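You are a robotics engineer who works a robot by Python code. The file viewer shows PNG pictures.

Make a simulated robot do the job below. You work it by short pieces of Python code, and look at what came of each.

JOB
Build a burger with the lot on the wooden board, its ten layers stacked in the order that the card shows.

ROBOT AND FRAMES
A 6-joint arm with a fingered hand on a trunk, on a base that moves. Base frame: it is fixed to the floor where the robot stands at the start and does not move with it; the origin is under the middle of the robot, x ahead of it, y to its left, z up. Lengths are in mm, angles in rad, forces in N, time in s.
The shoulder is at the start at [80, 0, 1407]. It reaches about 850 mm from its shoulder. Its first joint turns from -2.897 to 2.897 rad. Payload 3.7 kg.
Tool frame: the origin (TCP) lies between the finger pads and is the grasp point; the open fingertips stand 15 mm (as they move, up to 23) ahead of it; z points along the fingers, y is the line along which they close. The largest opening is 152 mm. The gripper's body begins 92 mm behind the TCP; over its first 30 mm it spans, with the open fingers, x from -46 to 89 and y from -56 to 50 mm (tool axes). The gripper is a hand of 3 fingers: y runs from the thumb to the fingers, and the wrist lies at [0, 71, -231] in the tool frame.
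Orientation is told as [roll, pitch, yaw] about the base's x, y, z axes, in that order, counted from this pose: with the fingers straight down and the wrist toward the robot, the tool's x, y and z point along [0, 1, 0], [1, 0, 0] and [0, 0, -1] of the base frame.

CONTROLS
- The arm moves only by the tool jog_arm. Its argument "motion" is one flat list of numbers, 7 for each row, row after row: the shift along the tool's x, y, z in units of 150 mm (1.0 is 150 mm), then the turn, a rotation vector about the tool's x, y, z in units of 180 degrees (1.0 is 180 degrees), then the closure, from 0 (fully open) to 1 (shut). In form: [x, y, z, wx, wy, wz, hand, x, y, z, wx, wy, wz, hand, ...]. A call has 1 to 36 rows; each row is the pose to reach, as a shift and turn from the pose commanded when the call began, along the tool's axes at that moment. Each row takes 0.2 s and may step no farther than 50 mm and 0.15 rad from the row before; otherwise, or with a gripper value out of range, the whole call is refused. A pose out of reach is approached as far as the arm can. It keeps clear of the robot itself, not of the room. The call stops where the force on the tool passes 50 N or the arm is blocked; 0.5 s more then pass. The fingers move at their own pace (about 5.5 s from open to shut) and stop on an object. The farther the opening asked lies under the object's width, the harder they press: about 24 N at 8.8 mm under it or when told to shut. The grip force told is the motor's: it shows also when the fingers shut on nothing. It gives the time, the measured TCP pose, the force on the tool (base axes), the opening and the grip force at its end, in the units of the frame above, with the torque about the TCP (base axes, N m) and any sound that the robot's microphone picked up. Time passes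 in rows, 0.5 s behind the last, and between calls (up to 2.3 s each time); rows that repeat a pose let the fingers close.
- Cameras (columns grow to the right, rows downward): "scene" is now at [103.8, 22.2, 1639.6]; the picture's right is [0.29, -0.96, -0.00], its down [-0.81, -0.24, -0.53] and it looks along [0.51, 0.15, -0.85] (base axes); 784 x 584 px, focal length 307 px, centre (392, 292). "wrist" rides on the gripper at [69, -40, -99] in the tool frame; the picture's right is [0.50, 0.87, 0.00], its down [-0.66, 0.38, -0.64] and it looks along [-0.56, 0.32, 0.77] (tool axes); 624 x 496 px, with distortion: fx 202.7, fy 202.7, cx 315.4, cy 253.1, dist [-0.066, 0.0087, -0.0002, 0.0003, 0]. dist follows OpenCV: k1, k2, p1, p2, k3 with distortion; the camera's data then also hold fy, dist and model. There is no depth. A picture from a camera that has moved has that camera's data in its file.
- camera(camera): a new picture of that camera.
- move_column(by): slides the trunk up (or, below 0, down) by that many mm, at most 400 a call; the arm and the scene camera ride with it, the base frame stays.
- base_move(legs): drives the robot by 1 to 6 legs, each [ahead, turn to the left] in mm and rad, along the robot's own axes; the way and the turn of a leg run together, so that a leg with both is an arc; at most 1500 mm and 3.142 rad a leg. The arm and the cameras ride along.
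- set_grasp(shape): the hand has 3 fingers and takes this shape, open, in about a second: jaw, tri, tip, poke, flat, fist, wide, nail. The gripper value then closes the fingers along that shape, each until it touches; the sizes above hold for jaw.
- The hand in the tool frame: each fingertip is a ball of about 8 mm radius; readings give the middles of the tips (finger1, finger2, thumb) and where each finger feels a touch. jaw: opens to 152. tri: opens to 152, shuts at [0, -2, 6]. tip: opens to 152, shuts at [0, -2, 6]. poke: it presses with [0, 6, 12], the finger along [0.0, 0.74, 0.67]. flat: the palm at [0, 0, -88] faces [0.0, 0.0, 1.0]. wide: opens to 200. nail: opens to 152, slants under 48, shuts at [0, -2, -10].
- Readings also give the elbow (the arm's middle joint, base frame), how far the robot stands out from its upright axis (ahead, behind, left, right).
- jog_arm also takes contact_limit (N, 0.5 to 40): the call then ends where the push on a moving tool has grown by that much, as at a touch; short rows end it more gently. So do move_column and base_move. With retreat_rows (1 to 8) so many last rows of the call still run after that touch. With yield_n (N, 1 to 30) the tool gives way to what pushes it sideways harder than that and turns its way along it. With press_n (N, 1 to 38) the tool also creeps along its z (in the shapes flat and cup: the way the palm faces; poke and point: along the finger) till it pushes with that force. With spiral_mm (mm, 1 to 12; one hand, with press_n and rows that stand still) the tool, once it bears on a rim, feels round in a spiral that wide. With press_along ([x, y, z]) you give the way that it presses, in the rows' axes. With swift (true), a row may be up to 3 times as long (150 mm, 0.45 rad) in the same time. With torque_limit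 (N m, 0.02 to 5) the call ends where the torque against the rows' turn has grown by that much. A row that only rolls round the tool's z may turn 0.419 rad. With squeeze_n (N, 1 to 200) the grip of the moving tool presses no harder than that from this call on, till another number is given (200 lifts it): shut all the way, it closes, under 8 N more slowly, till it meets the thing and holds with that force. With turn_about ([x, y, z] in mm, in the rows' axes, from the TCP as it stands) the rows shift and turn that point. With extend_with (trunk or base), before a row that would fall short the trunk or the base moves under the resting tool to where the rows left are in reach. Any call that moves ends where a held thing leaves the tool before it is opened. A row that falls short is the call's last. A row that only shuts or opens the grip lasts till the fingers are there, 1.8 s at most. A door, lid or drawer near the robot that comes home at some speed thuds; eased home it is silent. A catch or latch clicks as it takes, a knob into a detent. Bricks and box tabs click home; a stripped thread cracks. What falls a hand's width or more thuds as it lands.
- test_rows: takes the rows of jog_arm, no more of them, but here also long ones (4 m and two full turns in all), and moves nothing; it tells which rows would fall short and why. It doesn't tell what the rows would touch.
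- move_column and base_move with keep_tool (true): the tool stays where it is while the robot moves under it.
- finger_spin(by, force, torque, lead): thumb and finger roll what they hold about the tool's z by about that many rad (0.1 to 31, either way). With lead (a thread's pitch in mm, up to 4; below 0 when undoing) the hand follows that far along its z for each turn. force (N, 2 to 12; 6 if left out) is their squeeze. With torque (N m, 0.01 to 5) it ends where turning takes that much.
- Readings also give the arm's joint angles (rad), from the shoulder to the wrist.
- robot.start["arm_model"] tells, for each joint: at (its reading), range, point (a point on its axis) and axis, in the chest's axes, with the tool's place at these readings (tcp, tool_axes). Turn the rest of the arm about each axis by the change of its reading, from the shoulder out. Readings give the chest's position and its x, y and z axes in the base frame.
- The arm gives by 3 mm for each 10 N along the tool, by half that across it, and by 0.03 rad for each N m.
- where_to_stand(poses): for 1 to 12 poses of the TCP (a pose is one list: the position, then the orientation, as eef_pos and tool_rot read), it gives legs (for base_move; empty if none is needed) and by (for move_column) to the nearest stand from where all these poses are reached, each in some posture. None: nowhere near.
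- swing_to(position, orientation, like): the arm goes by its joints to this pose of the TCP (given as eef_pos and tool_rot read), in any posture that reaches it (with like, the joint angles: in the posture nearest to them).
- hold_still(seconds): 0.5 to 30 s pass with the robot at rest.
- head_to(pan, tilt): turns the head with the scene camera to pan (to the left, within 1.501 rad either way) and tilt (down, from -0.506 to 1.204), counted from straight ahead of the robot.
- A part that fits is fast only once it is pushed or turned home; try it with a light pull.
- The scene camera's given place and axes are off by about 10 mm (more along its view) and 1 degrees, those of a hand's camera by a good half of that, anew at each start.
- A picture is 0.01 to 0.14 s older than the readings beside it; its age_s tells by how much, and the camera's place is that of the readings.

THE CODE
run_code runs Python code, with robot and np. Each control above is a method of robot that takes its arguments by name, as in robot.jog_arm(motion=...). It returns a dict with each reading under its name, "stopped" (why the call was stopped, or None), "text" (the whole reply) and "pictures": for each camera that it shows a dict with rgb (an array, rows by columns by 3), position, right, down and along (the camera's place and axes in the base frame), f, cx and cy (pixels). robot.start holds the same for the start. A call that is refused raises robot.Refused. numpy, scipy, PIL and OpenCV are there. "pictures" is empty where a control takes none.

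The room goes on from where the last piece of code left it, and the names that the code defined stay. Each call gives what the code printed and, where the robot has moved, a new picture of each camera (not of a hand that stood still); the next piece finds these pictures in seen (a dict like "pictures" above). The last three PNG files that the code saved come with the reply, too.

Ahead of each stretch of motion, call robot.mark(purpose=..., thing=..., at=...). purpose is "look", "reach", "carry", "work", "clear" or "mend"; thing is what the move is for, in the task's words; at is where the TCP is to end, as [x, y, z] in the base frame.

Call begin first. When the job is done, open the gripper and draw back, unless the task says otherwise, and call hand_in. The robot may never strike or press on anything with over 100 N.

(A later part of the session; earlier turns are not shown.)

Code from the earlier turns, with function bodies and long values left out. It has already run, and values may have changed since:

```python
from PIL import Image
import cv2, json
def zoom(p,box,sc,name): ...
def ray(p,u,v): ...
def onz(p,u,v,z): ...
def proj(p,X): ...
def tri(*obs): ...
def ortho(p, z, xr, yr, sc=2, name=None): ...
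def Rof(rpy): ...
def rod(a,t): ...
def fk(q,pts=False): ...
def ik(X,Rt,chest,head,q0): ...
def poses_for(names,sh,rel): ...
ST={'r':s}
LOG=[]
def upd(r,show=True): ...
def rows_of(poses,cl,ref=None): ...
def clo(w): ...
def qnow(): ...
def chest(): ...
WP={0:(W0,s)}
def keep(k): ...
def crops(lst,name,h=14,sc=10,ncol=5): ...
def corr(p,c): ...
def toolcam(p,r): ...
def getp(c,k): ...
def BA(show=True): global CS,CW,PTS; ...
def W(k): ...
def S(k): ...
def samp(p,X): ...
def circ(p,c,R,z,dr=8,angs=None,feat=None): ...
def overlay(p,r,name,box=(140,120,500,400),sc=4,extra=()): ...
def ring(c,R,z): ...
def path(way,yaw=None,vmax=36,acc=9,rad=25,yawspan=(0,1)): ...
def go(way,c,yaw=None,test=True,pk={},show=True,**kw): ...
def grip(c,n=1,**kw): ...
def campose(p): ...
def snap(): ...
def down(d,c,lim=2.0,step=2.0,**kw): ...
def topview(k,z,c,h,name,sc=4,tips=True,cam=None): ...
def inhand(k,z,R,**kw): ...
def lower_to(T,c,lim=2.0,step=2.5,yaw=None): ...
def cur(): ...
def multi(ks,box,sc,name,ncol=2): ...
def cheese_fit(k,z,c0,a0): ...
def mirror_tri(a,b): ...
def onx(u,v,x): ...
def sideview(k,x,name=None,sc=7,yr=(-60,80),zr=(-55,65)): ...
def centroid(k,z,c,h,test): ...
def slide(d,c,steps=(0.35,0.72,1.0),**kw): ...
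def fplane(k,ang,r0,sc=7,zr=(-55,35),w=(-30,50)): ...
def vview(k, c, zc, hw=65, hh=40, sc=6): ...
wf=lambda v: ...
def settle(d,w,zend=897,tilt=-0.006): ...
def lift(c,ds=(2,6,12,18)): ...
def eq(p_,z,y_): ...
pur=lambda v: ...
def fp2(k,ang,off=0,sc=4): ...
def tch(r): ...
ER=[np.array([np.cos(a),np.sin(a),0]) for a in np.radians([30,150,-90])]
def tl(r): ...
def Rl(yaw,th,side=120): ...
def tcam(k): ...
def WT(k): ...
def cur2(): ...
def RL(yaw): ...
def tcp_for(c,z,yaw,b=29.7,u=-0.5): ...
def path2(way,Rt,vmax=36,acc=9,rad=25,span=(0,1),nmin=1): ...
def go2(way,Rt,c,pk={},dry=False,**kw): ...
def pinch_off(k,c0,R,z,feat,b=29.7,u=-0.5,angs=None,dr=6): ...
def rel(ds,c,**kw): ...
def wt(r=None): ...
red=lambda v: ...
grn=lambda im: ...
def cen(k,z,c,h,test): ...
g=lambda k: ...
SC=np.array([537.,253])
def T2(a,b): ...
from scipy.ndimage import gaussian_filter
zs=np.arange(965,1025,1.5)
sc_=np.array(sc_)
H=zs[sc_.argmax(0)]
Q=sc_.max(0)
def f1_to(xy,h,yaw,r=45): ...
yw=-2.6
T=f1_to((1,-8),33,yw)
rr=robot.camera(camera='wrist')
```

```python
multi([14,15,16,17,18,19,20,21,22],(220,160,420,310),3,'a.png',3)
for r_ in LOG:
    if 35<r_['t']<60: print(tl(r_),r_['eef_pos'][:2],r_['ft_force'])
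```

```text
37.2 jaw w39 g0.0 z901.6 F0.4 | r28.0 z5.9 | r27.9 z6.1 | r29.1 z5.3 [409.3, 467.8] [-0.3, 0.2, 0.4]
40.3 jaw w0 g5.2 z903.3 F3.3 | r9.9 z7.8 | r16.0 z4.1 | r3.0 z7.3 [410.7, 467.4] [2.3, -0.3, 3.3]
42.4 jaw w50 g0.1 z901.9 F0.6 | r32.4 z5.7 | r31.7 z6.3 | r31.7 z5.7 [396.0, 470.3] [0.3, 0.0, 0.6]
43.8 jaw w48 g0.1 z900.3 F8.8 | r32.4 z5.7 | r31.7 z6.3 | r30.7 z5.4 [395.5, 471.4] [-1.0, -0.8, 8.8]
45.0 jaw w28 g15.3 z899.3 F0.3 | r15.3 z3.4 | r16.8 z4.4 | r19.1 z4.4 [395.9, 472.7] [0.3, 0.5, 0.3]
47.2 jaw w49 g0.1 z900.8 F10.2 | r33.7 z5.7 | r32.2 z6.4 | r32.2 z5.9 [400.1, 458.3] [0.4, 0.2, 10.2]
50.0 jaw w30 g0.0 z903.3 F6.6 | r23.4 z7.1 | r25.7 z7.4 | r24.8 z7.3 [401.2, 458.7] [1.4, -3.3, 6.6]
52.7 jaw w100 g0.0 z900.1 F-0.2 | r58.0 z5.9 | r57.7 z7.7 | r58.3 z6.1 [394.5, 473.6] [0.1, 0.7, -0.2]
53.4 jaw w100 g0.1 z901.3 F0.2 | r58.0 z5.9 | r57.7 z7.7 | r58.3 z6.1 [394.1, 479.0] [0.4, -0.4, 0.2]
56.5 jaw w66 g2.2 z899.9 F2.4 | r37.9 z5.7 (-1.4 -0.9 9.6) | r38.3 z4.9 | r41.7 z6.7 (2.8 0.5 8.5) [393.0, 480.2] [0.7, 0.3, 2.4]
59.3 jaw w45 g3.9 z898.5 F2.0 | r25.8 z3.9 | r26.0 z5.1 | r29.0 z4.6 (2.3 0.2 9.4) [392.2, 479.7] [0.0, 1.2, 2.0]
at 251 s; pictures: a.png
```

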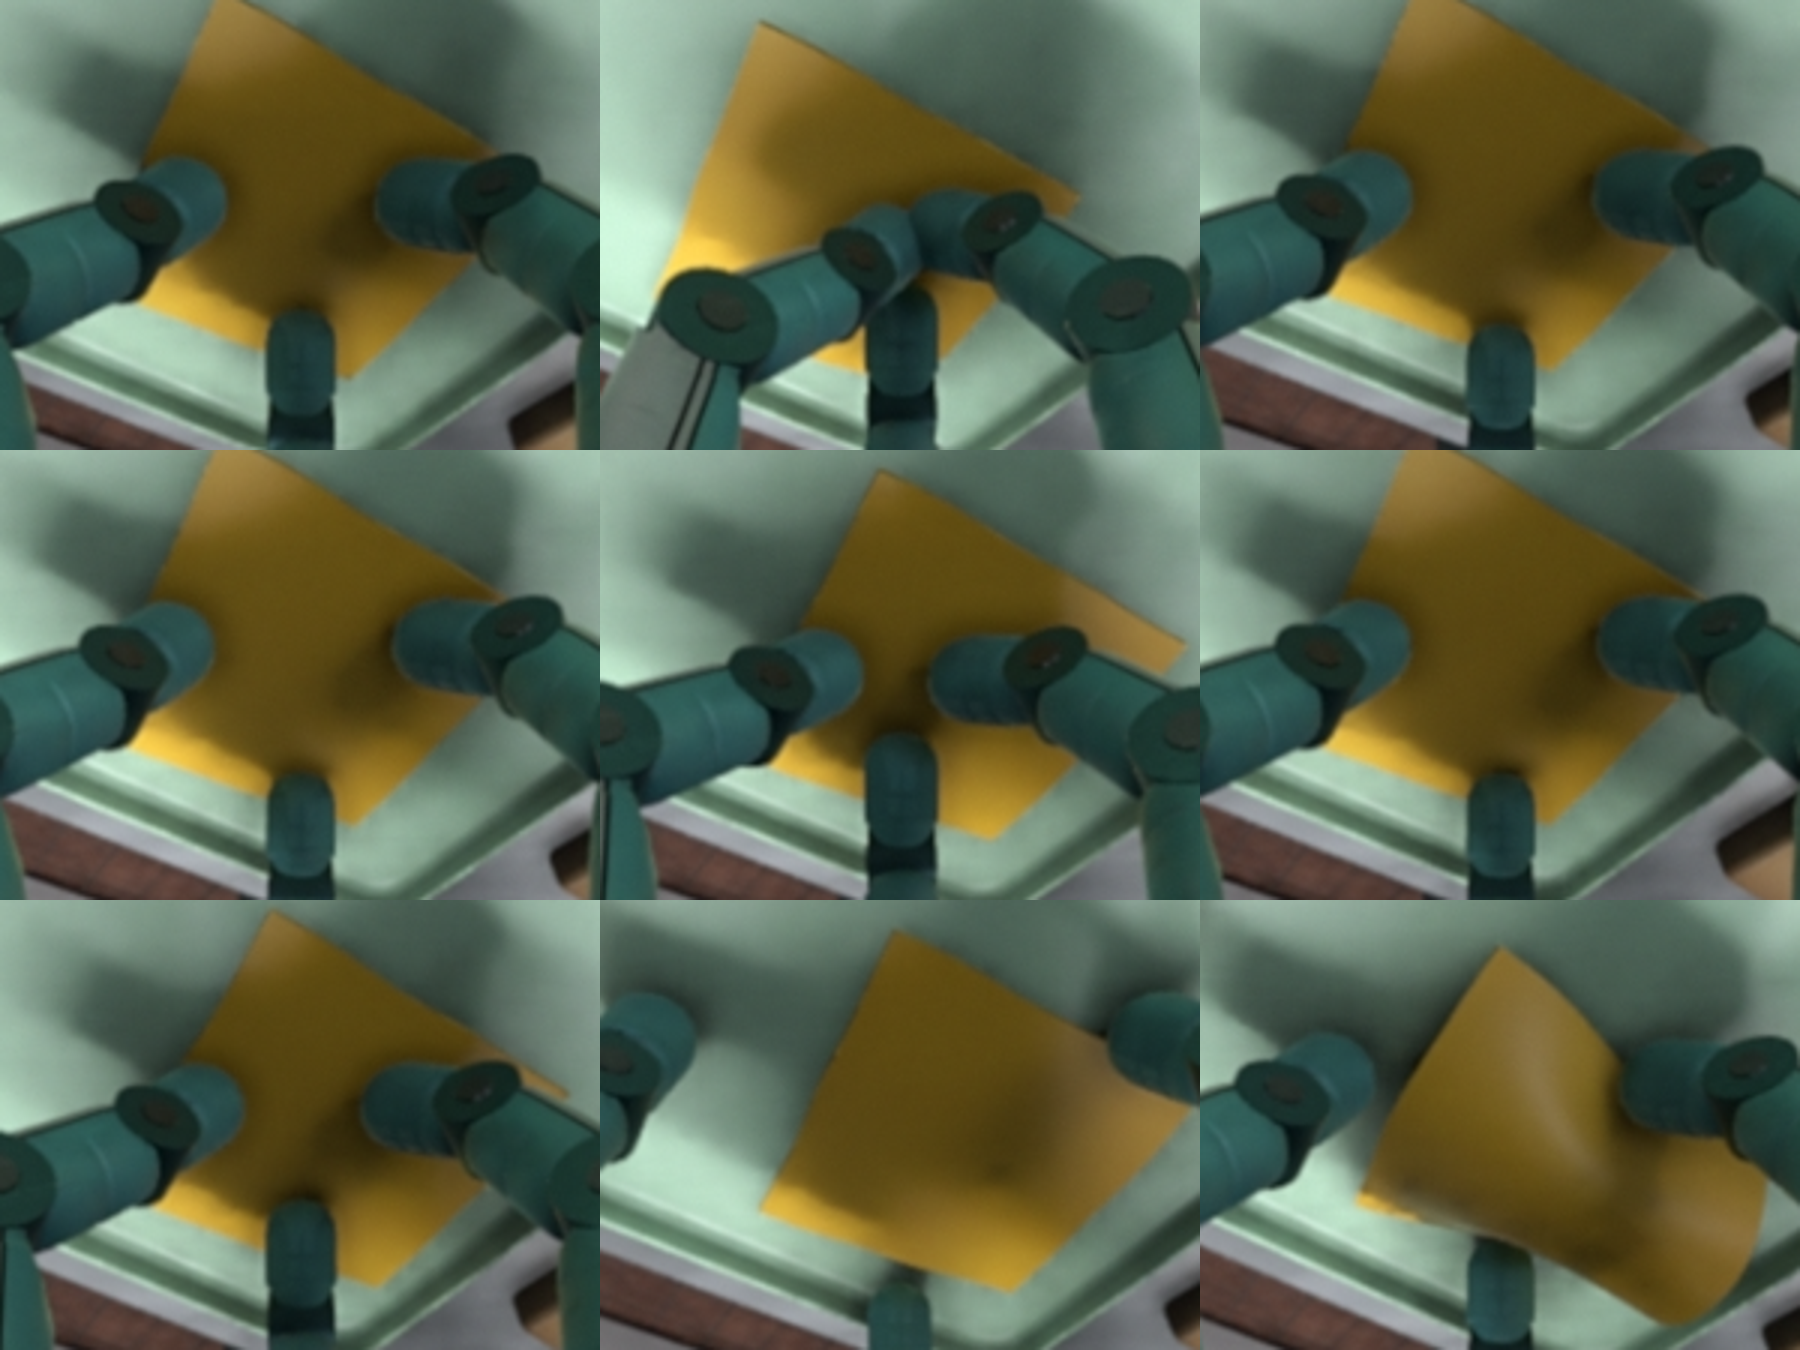

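```python
YM=-2.6;RM=Rl(YM,0.04,60)
robot.mark(purpose='mend',thing='lettuce',at=[538,276,989])
go2([np.r_[SC+[1,22.5],998]],RM,clo(30),pk=dict(vmax=5,acc=2,nmin=7));wt()
WP[108]=(snap(),ST['r']);multi([108],(240,140,420,290),6,'a.png',1)
topview(108,974.5,SC+[0,20],70,'c.png',6,cam=WT(108));
```

```text
{'t': 253.1, 'stopped': None, 'eef_pos': [536.8, 277.2, 996.1], 'tool_rot': [-0.034, 0.022, -2.597], 'ft_force': [0.3, 0.6, -0.2], 'torque': [0.03, 0.01, -0.02], 'width': 29.0, 'grip_force': 0.1, 'fingertips': [[20.8, 12.0, 6.0], [-19.7, 12.2, 5.7], [0.0, -23.3, 5.3]], 'joint angles': [1.332, 0.028, 0.0, 2.321, 0.38, -1.71, 2.782], 'chest position': [202.2, 156.7, 1407.3]}
   ["joints allow a turn about the tool's z of: [0.175, -0.698]"]
  at [537.  277.  996.5]
   mid [537.5 253.2 989.5] touch None
   mid [516.3 287.7 991.2] touch None
   mid [556.9 289.2 991.7] touch None
at 253 s; pictures: scene, wrist, a.png, c.png
```

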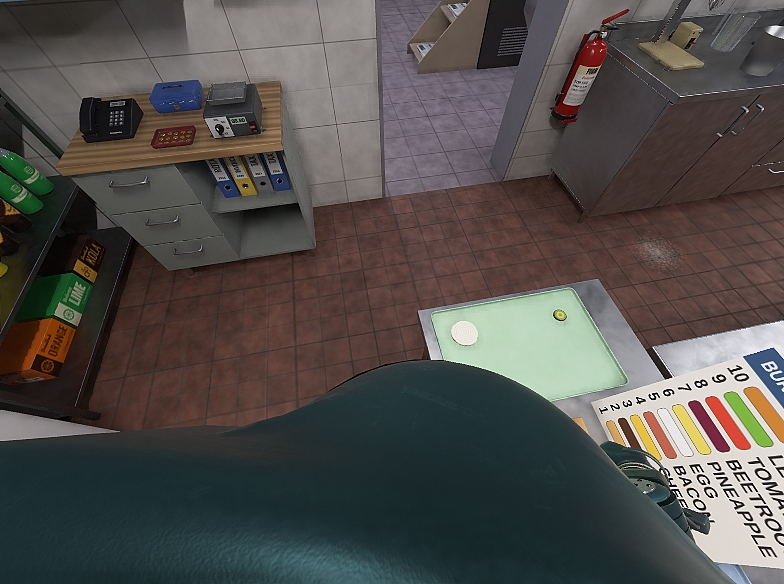

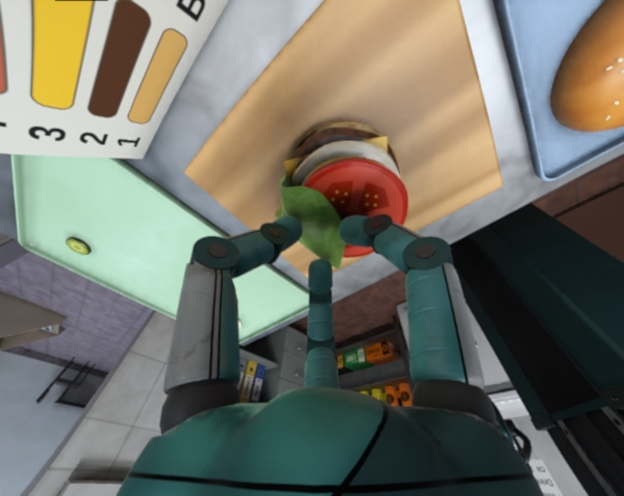

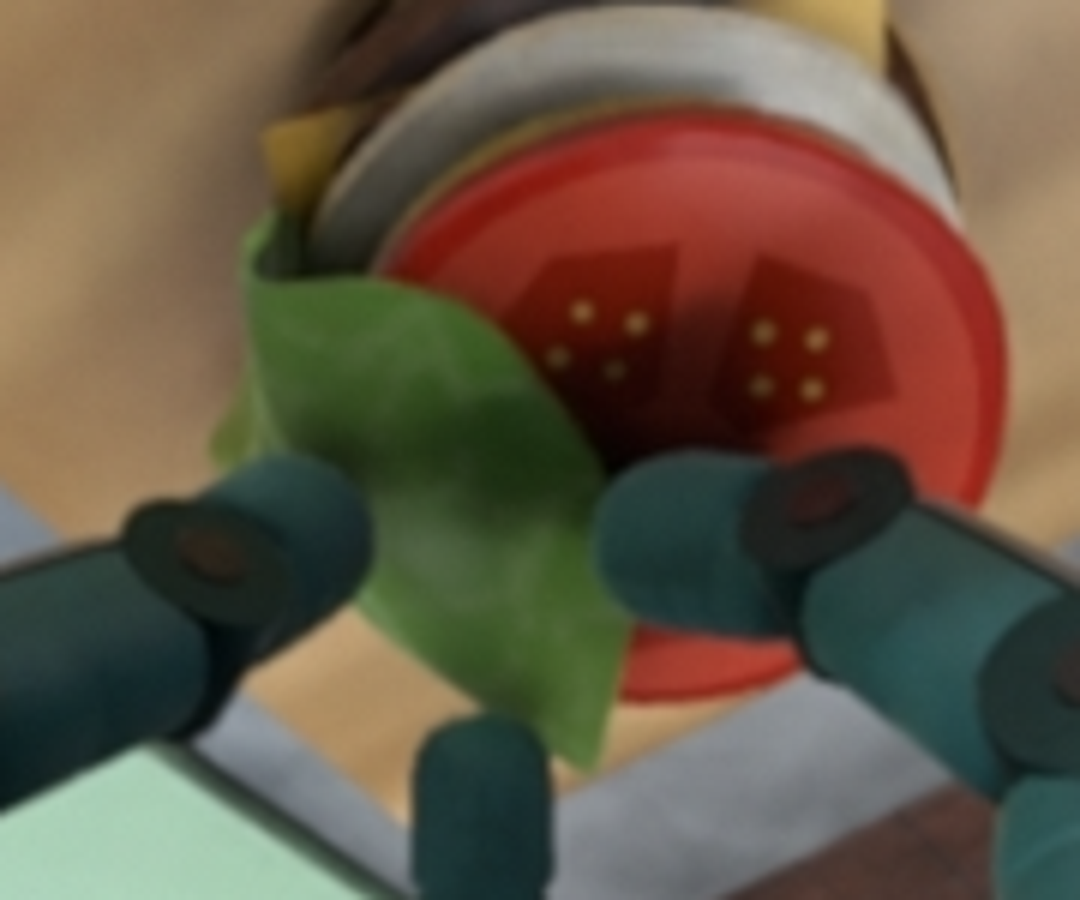

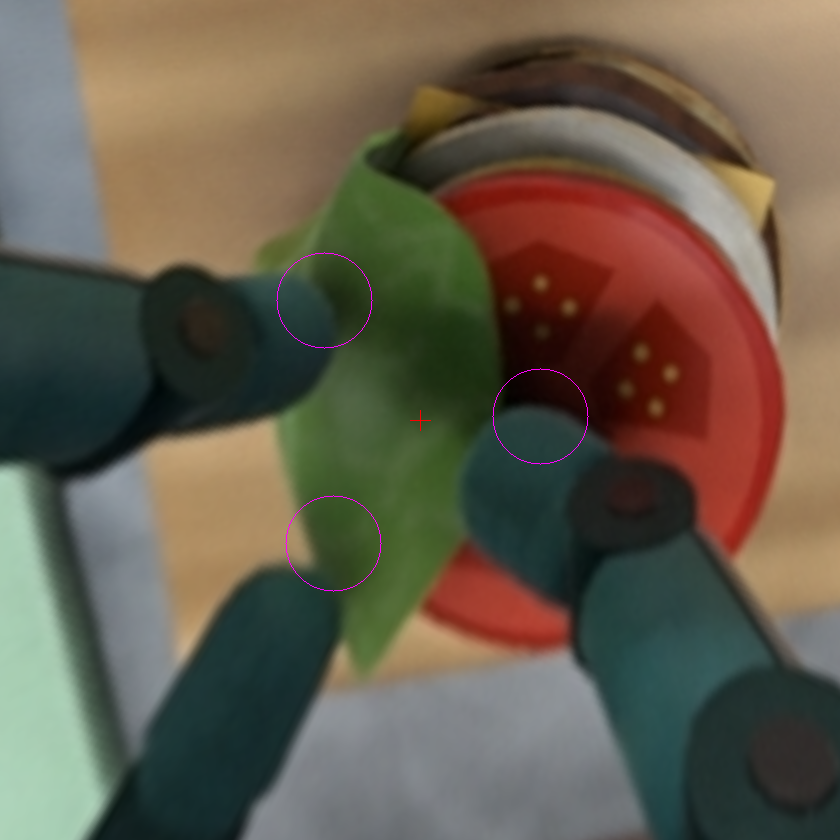

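```python
rel([[3,0.7,-z] for z in (2.5,5,6.5,7.7,8.8,9.8)],clo(30),contact_limit=1.5);wt()
WP[109]=(snap(),ST['r']);multi([108,109],(240,140,420,290),5,'a.png',2)
```

```text
{'t': 255.0, 'stopped': "stopped in row 6: the force on the tool changed by as much as was asked; the commanded pose now lies on the row's line, as far along as the tool got", 'eef_pos': [539.8, 277.5, 988.9], 'tool_rot': [-0.033, 0.022, -2.6], 'ft_force': [0.0, 0.0, 2.3], 'torque': [-0.06, 0.04, -0.01], 'width': 29.2, 'grip_force': 0.1, 'fingertips': [[20.8, 12.0, 6.0], [-19.7, 12.2, 5.7], [0.0, -23.3, 5.3]], 'joint angles': [1.332, 0.019, 0.0, 2.295, 0.377, -1.676, 2.768], 'chest position': [202.0, 156.7, 1407.3]}
   ['touch: [[18.3, 12.2, 16.3], -, -]', "joints allow a turn about the tool's z of: [0.175, -0.698]", "stopped in row 6: the force on the tool changed by as much as was asked; the commanded pose now lies on the row's line, as far along as the tool got"]
  at [539.9 276.9 988.9]
   255.0 jaw w29 g0.1 z988.9 F2.3 | r24.0 z6.0 (-2.1 1.4 10.3) | r23.2 z5.7 | r23.3 z5.3
   mid [540.4 253.1 981.9] touch [538.9 255.6 971.7]
   mid [519.3 287.7 983.6] touch None
   mid [559.8 289.1 984.1] touch None
at 255 s; pictures: scene, wrist, a.png
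```

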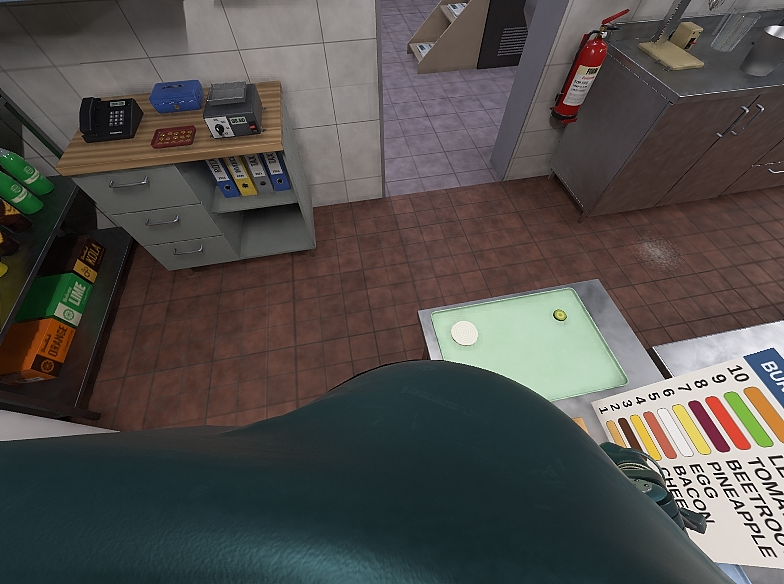

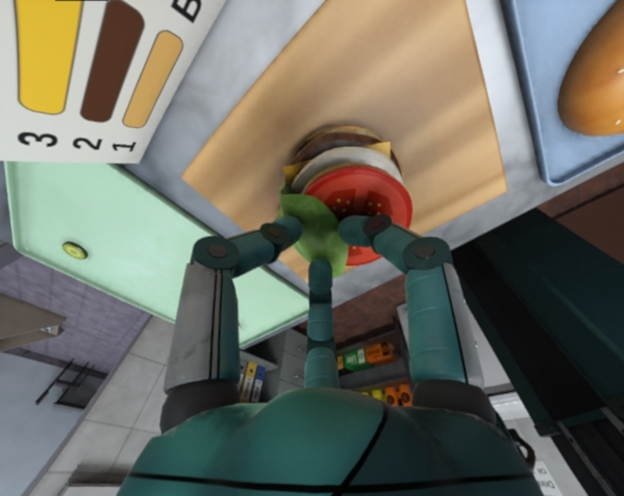

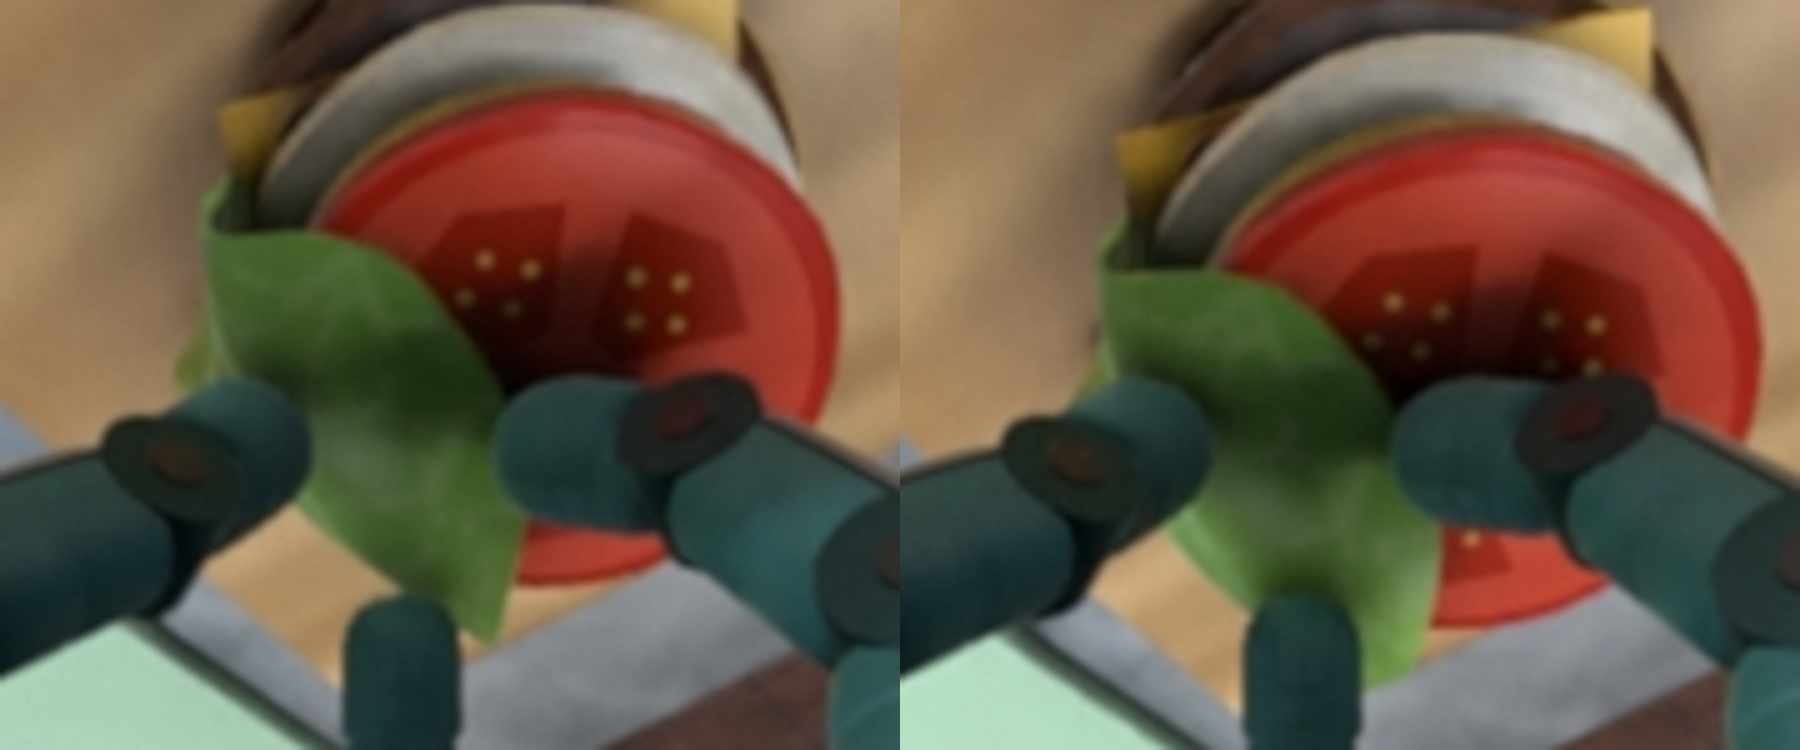

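```python
ws=(26,22,18,14,9,0,0,0)
r=rel([[0,min(5.5,0.9*i),-0.3] for i in range(1,9)],[clo(w) for w in ws],squeeze_n=6);wt()
WP[110]=(snap(),ST['r']);multi([109,110],(240,140,420,290),5,'a.png',2)
print(circ(WT(110),SC,40,972.5,feat=red,dr=5,angs=np.arange(-80,20,2)),circ(WT(109),SC,40,972.5,feat=red,dr=5,angs=np.arange(-80,20,2)))
```

```text
{'t': 259.8, 'stopped': None, 'eef_pos': [539.6, 283.2, 989.2], 'tool_rot': [-0.032, 0.023, -2.597], 'ft_force': [0.1, -0.3, 2.9], 'torque': [-0.03, -0.01, 0.0], 'width': 0.0, 'grip_force': 5.9, 'fingertips': [[5.6, 3.7, 7.9], [-6.0, 3.8, 8.0], [0.4, -6.1, 8.4]], 'joint angles': [1.309, 0.021, 0.0, 2.293, 0.363, -1.67, 2.784], 'chest position': [201.9, 156.4, 1407.3]}
   ["joints allow a turn about the tool's z of: [0.175, -0.698]"]
  at [539.6 282.6 989.3]
   259.8 jaw w0 g5.9 z989.2 F2.9 | r6.7 z7.9 | r7.1 z8.0 | r6.1 z8.4
   mid [539.4 276.2 981.2] touch None
   mid [533.3 286.1 981.5] touch None
   mid [545.1 285.7 981.1] touch None
(array([528.1, 253.6,  47.8]), 0.27) (array([537.5, 253.6,  41. ]), 0.22)
at 260 s; pictures: scene, wrist, a.png
```

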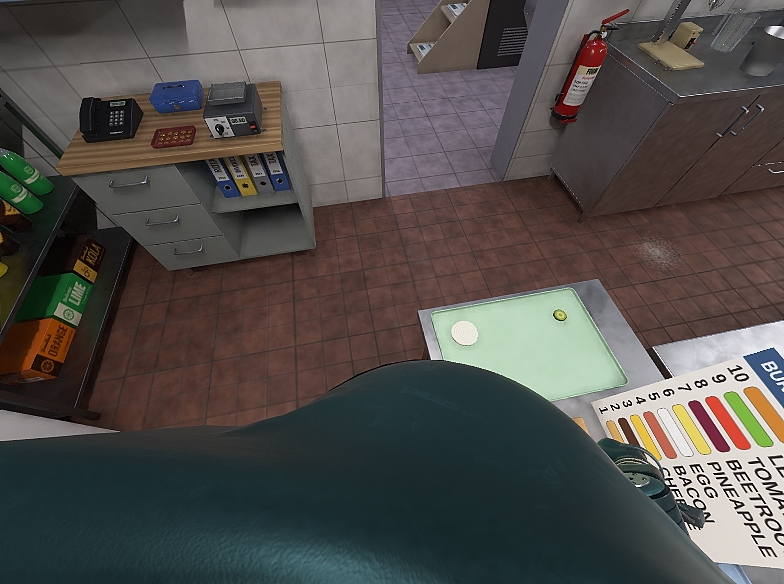

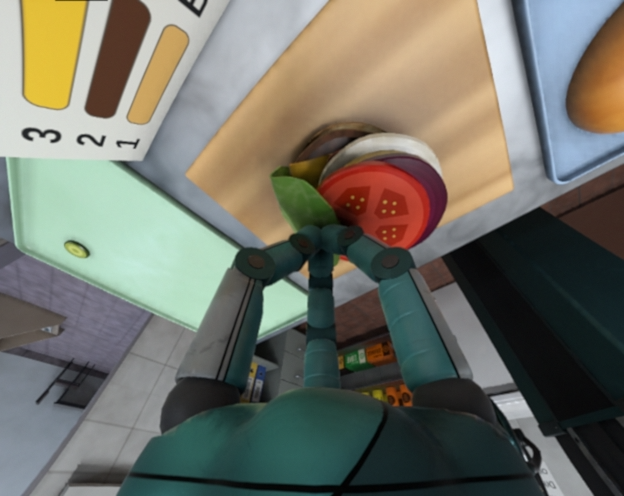

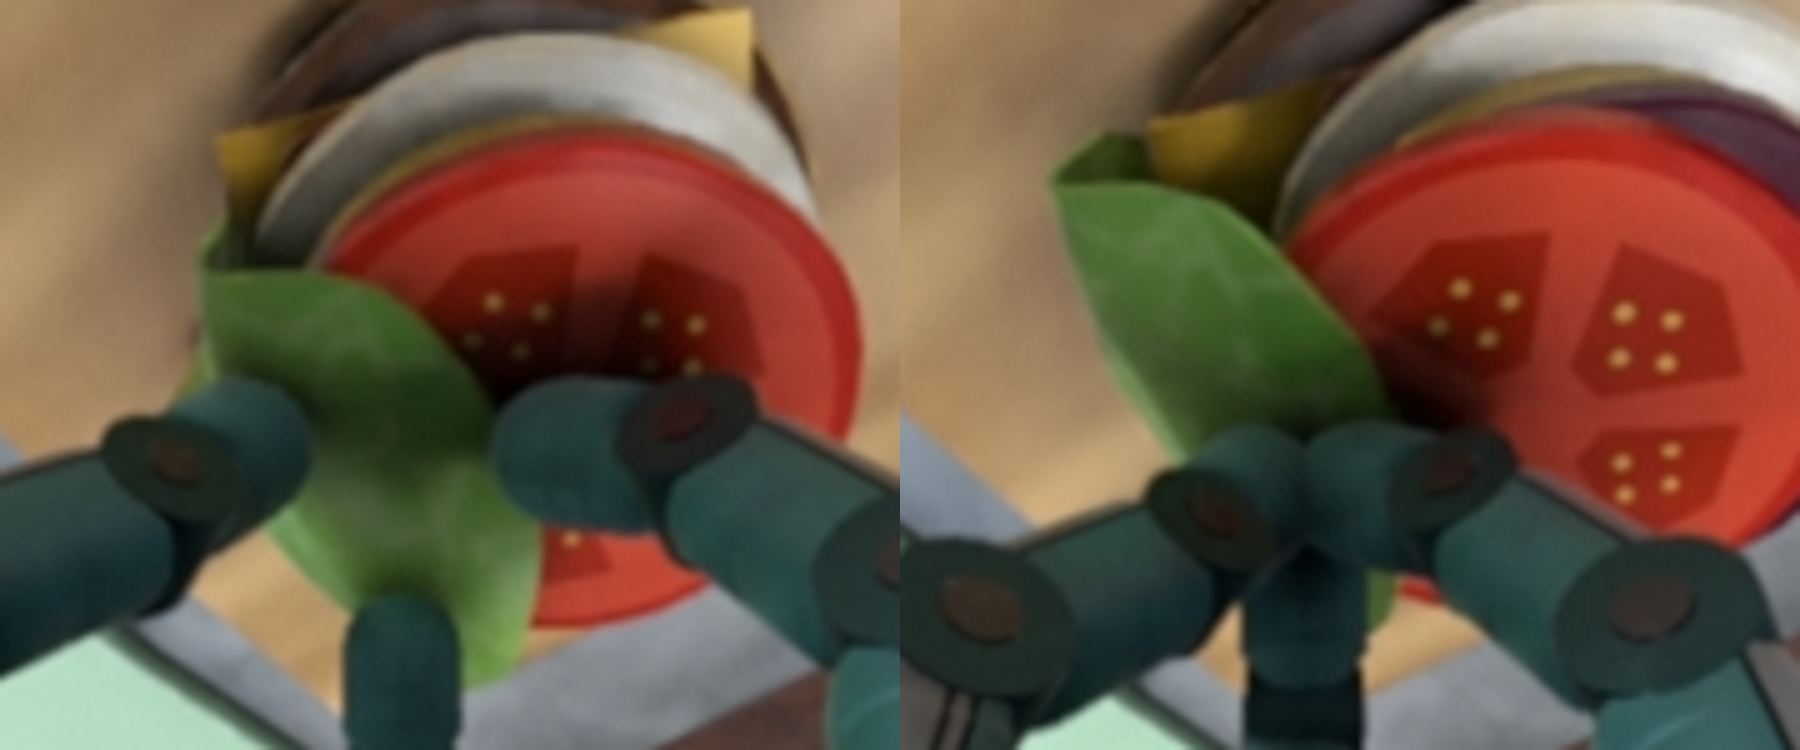

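```python
keep(111);rr=robot.camera(camera='wrist');WP[112]=(rr['pictures']['wrist'],ST['r'])
multi([109,110,111,112],(255,110,465,290),4,'a.png',2)
ims=[]
for k in (109,112):
    row=[topview(k,z,SC,75,None,4,cam=WT(k)) for z in (972,946,930)]
    for im,r_ in zip(row,(40,44,49)): cv2.circle(im,(300,300),r_*4,(0,255,255),1)
    ims.append(np.hstack(row))
Image.fromarray(np.vstack(ims)).save('c.png')
```

```text
at 263 s; pictures: a.png, c.png
```

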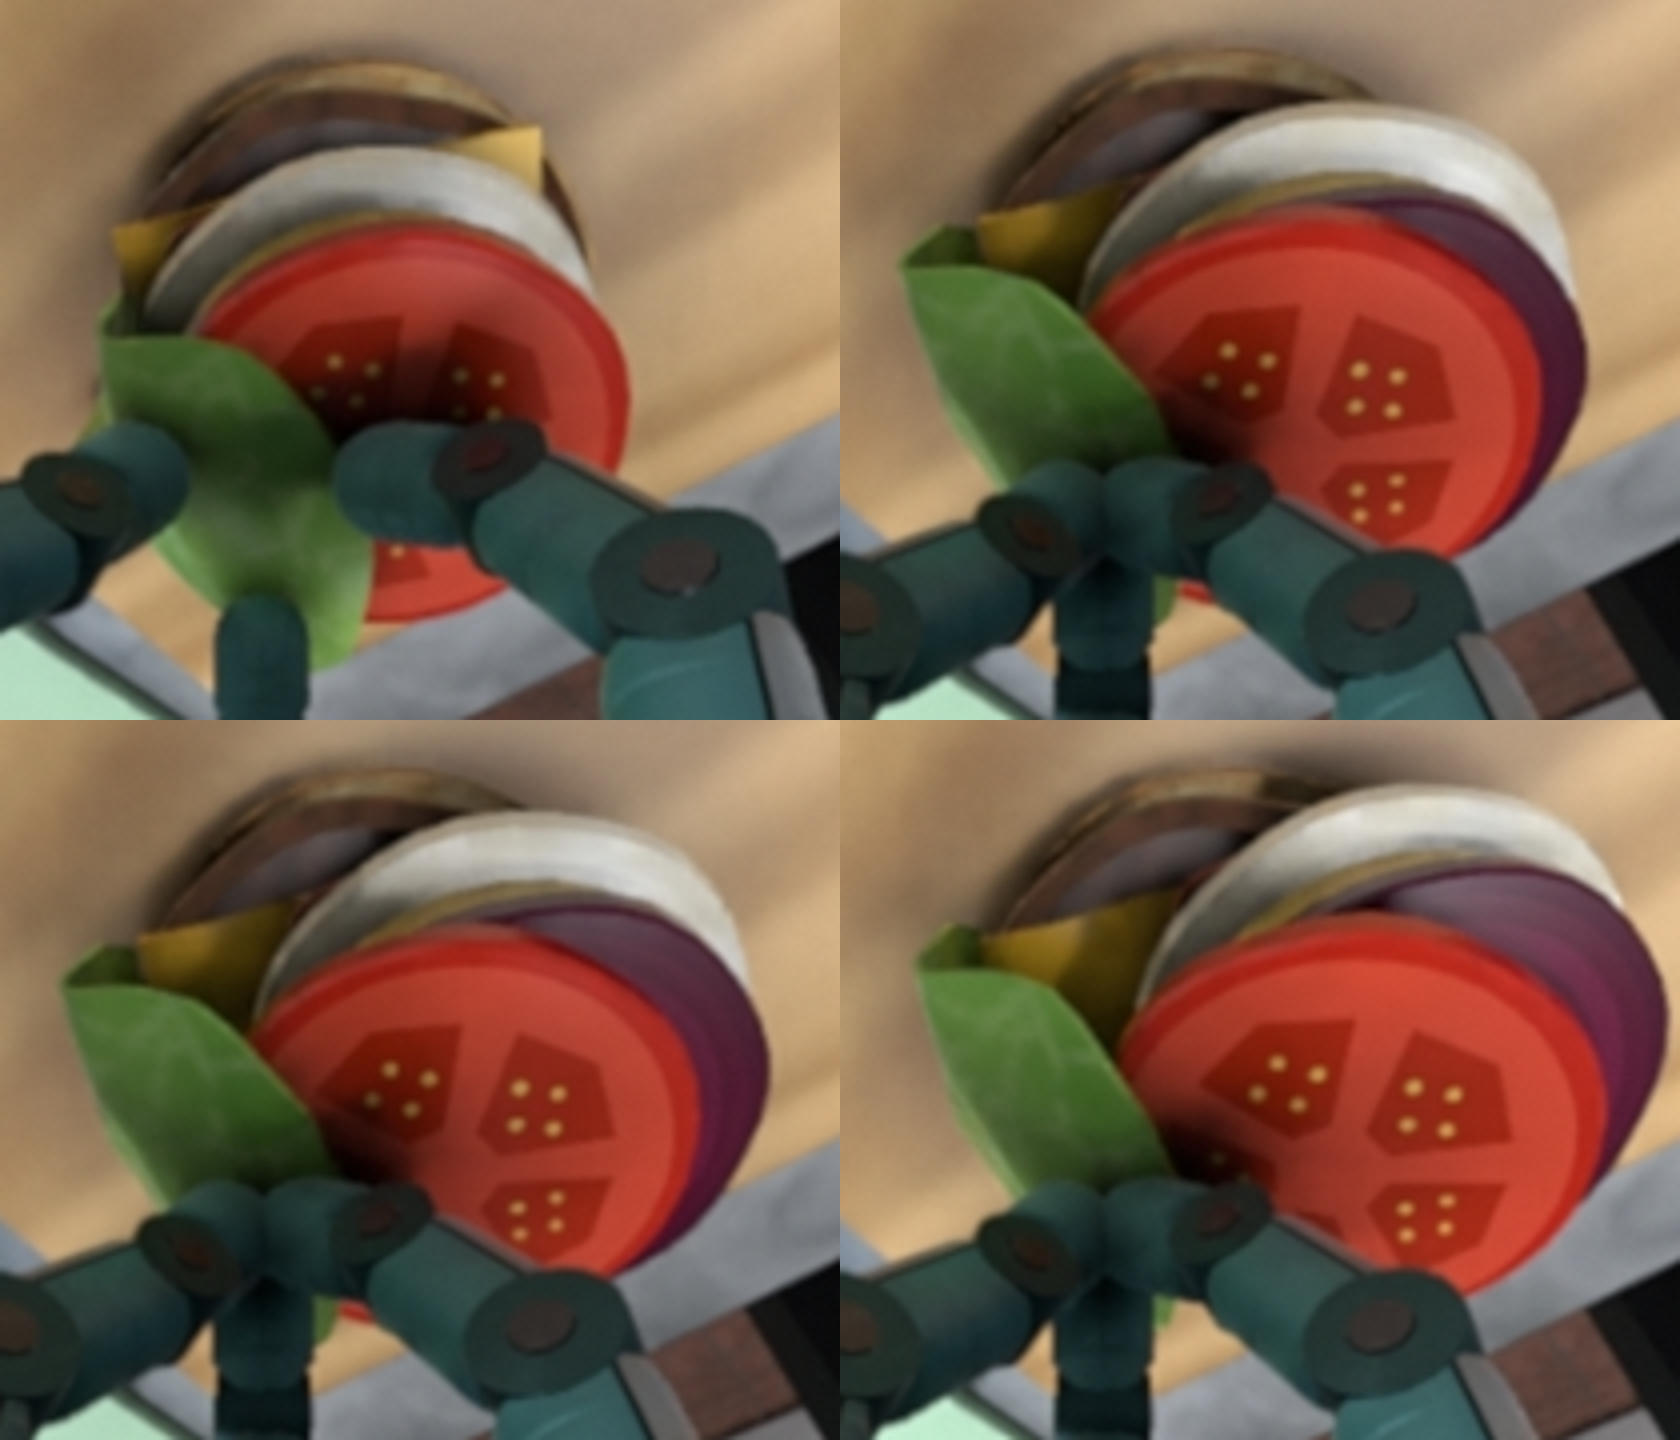

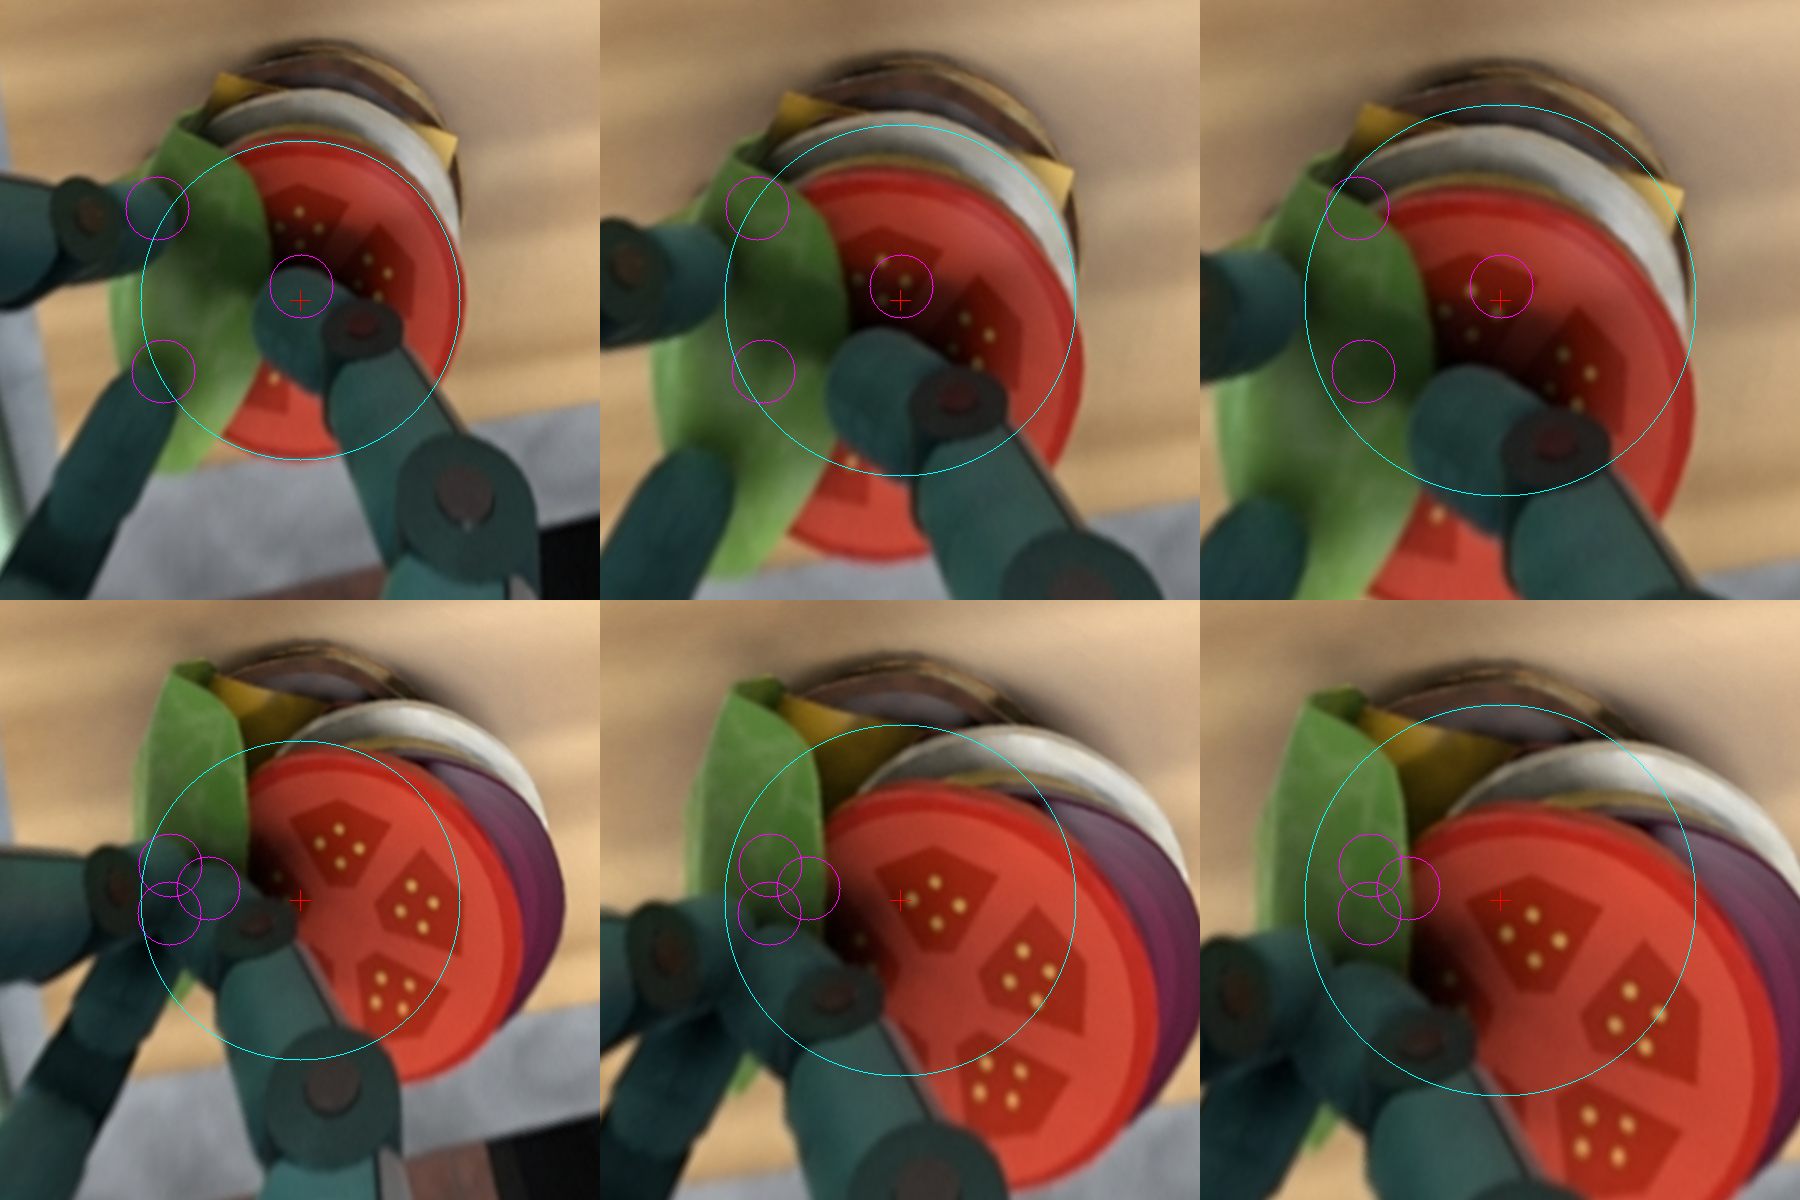

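```python
robot.mark(purpose='mend',thing='lettuce',at=[540,283,1003])
m=[]
for d in (5,10,14): m+=[0,0,-d/150,0,0,0,1]
r=upd(robot.jog_arm(motion=m))
WP[113]=(snap(),ST['r']);multi([112,113],(235,100,495,290),3,'a.png',2)
```

```text
{'t': 264.1, 'stopped': None, 'eef_pos': [540.4, 281.7, 1000.6], 'tool_rot': [-0.034, 0.022, -2.6], 'ft_force': [0.2, 0.0, 0.6], 'torque': [-0.01, 0.01, 0.02], 'width': 0.0, 'grip_force': 2.8, 'fingertips': [[5.6, 3.7, 7.9], [-6.0, 3.8, 8.0], [0.4, -6.1, 8.4]], 'joint angles': [1.314, 0.047, 0.0, 2.325, 0.37, -1.724, 2.801], 'chest position': [202.2, 156.7, 1407.3]}
   ["joints allow a turn about the tool's z of: [0.175, -0.698]"]
at 264 s; pictures: scene, wrist, a.png
```

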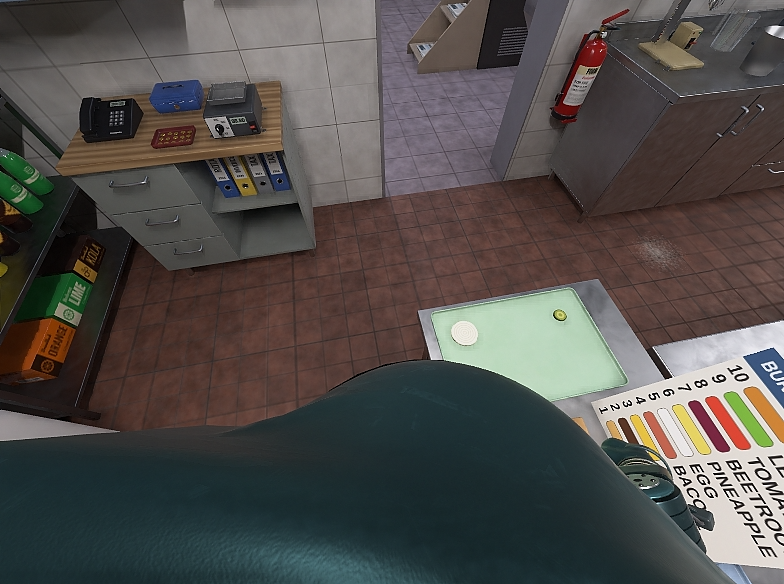

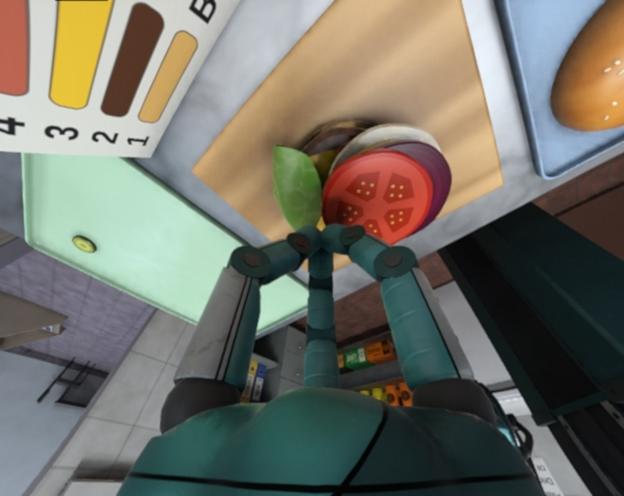

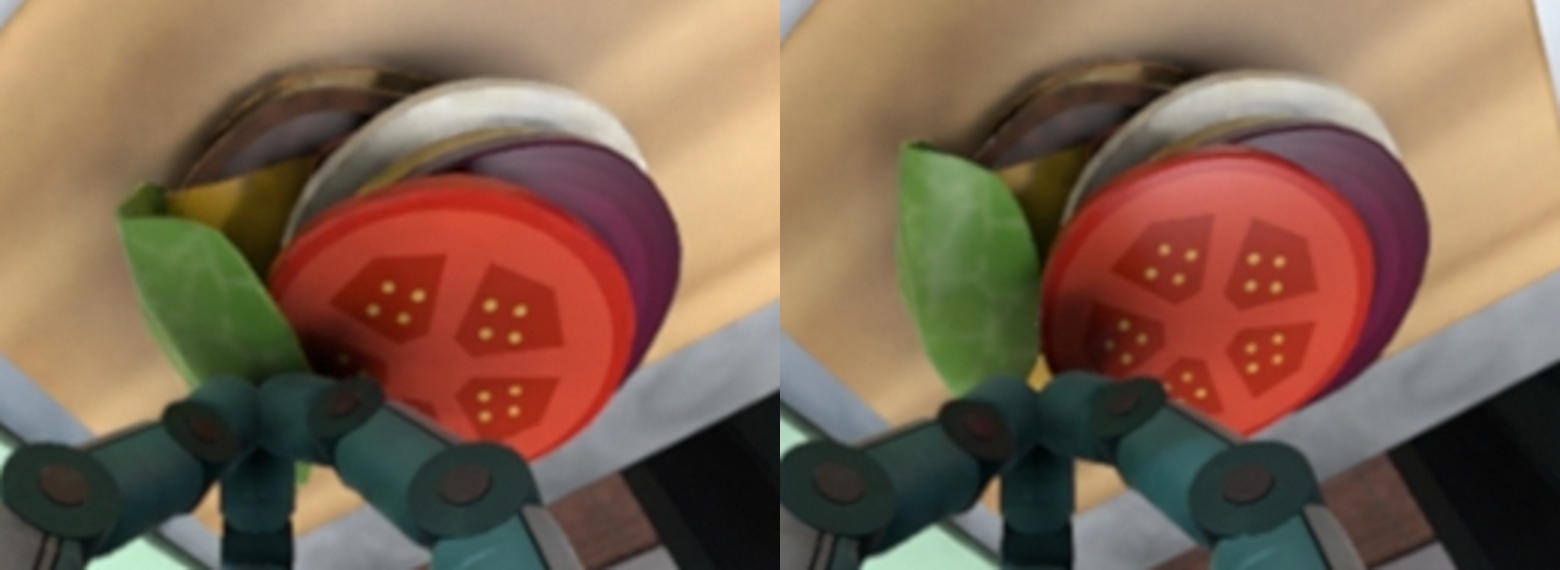

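```python
keep(114);rr=robot.camera(camera='wrist');WP[115]=(rr['pictures']['wrist'],ST['r'])
multi([113,115],(235,100,465,290),4,'a.png',2)
row=[topview(115,z,SC+[0,-10],85,None,5,cam=WT(115),tips=False) for z in (972.3,964.3,944,930)]
for im,r_ in zip(row,(40,39,44,49)): cv2.circle(im,(425-50,425),r_*5,(0,255,255),1)
Image.fromarray(np.vstack([np.hstack(row[:2]),np.hstack(row[2:])])).save('c.png')
for k in (113,114,115):
    print(k,'tomato',circ(WT(k),SC+[-5,-15],40,972.3,feat=red,dr=6,angs=np.arange(-30,110,2)),'beet',circ(WT(k),SC+[-5,-30],38.7,963.5,feat=lambda v:v[:,1],dr=5,angs=np.arange(-125,-30,2)),'egg',circ(WT(k),SC+[-3,-25],44,943,feat=wf,dr=6,angs=np.arange(-55,55,2)))
print('egg before',circ(WT(109),SC,44,943,feat=wf,dr=6,angs=np.arange(-55,40,2)))
```

```text
113 tomato (array([543.9, 241.9,  32.7]), 0.45) beet (array([531.2, 222.8,  39.4]), 0.21) egg (array([533.9, 228.4,  45.7]), 0.63)
114 tomato (array([540.4, 241. ,  35.7]), 0.43) beet (array([531.3, 222.5,  39.1]), 0.05) egg (array([533.8, 228.2,  45.8]), 0.77)
115 tomato (array([542.7, 240.9,  33.5]), 0.33) beet (array([531.2, 222.5,  39.2]), 0.21) egg (array([530.2, 228.2,  49. ]), 0.48)
egg before (array([534.7, 255.4,  48.8]), 0.47)
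at 266 s; pictures: a.png, c.png
```

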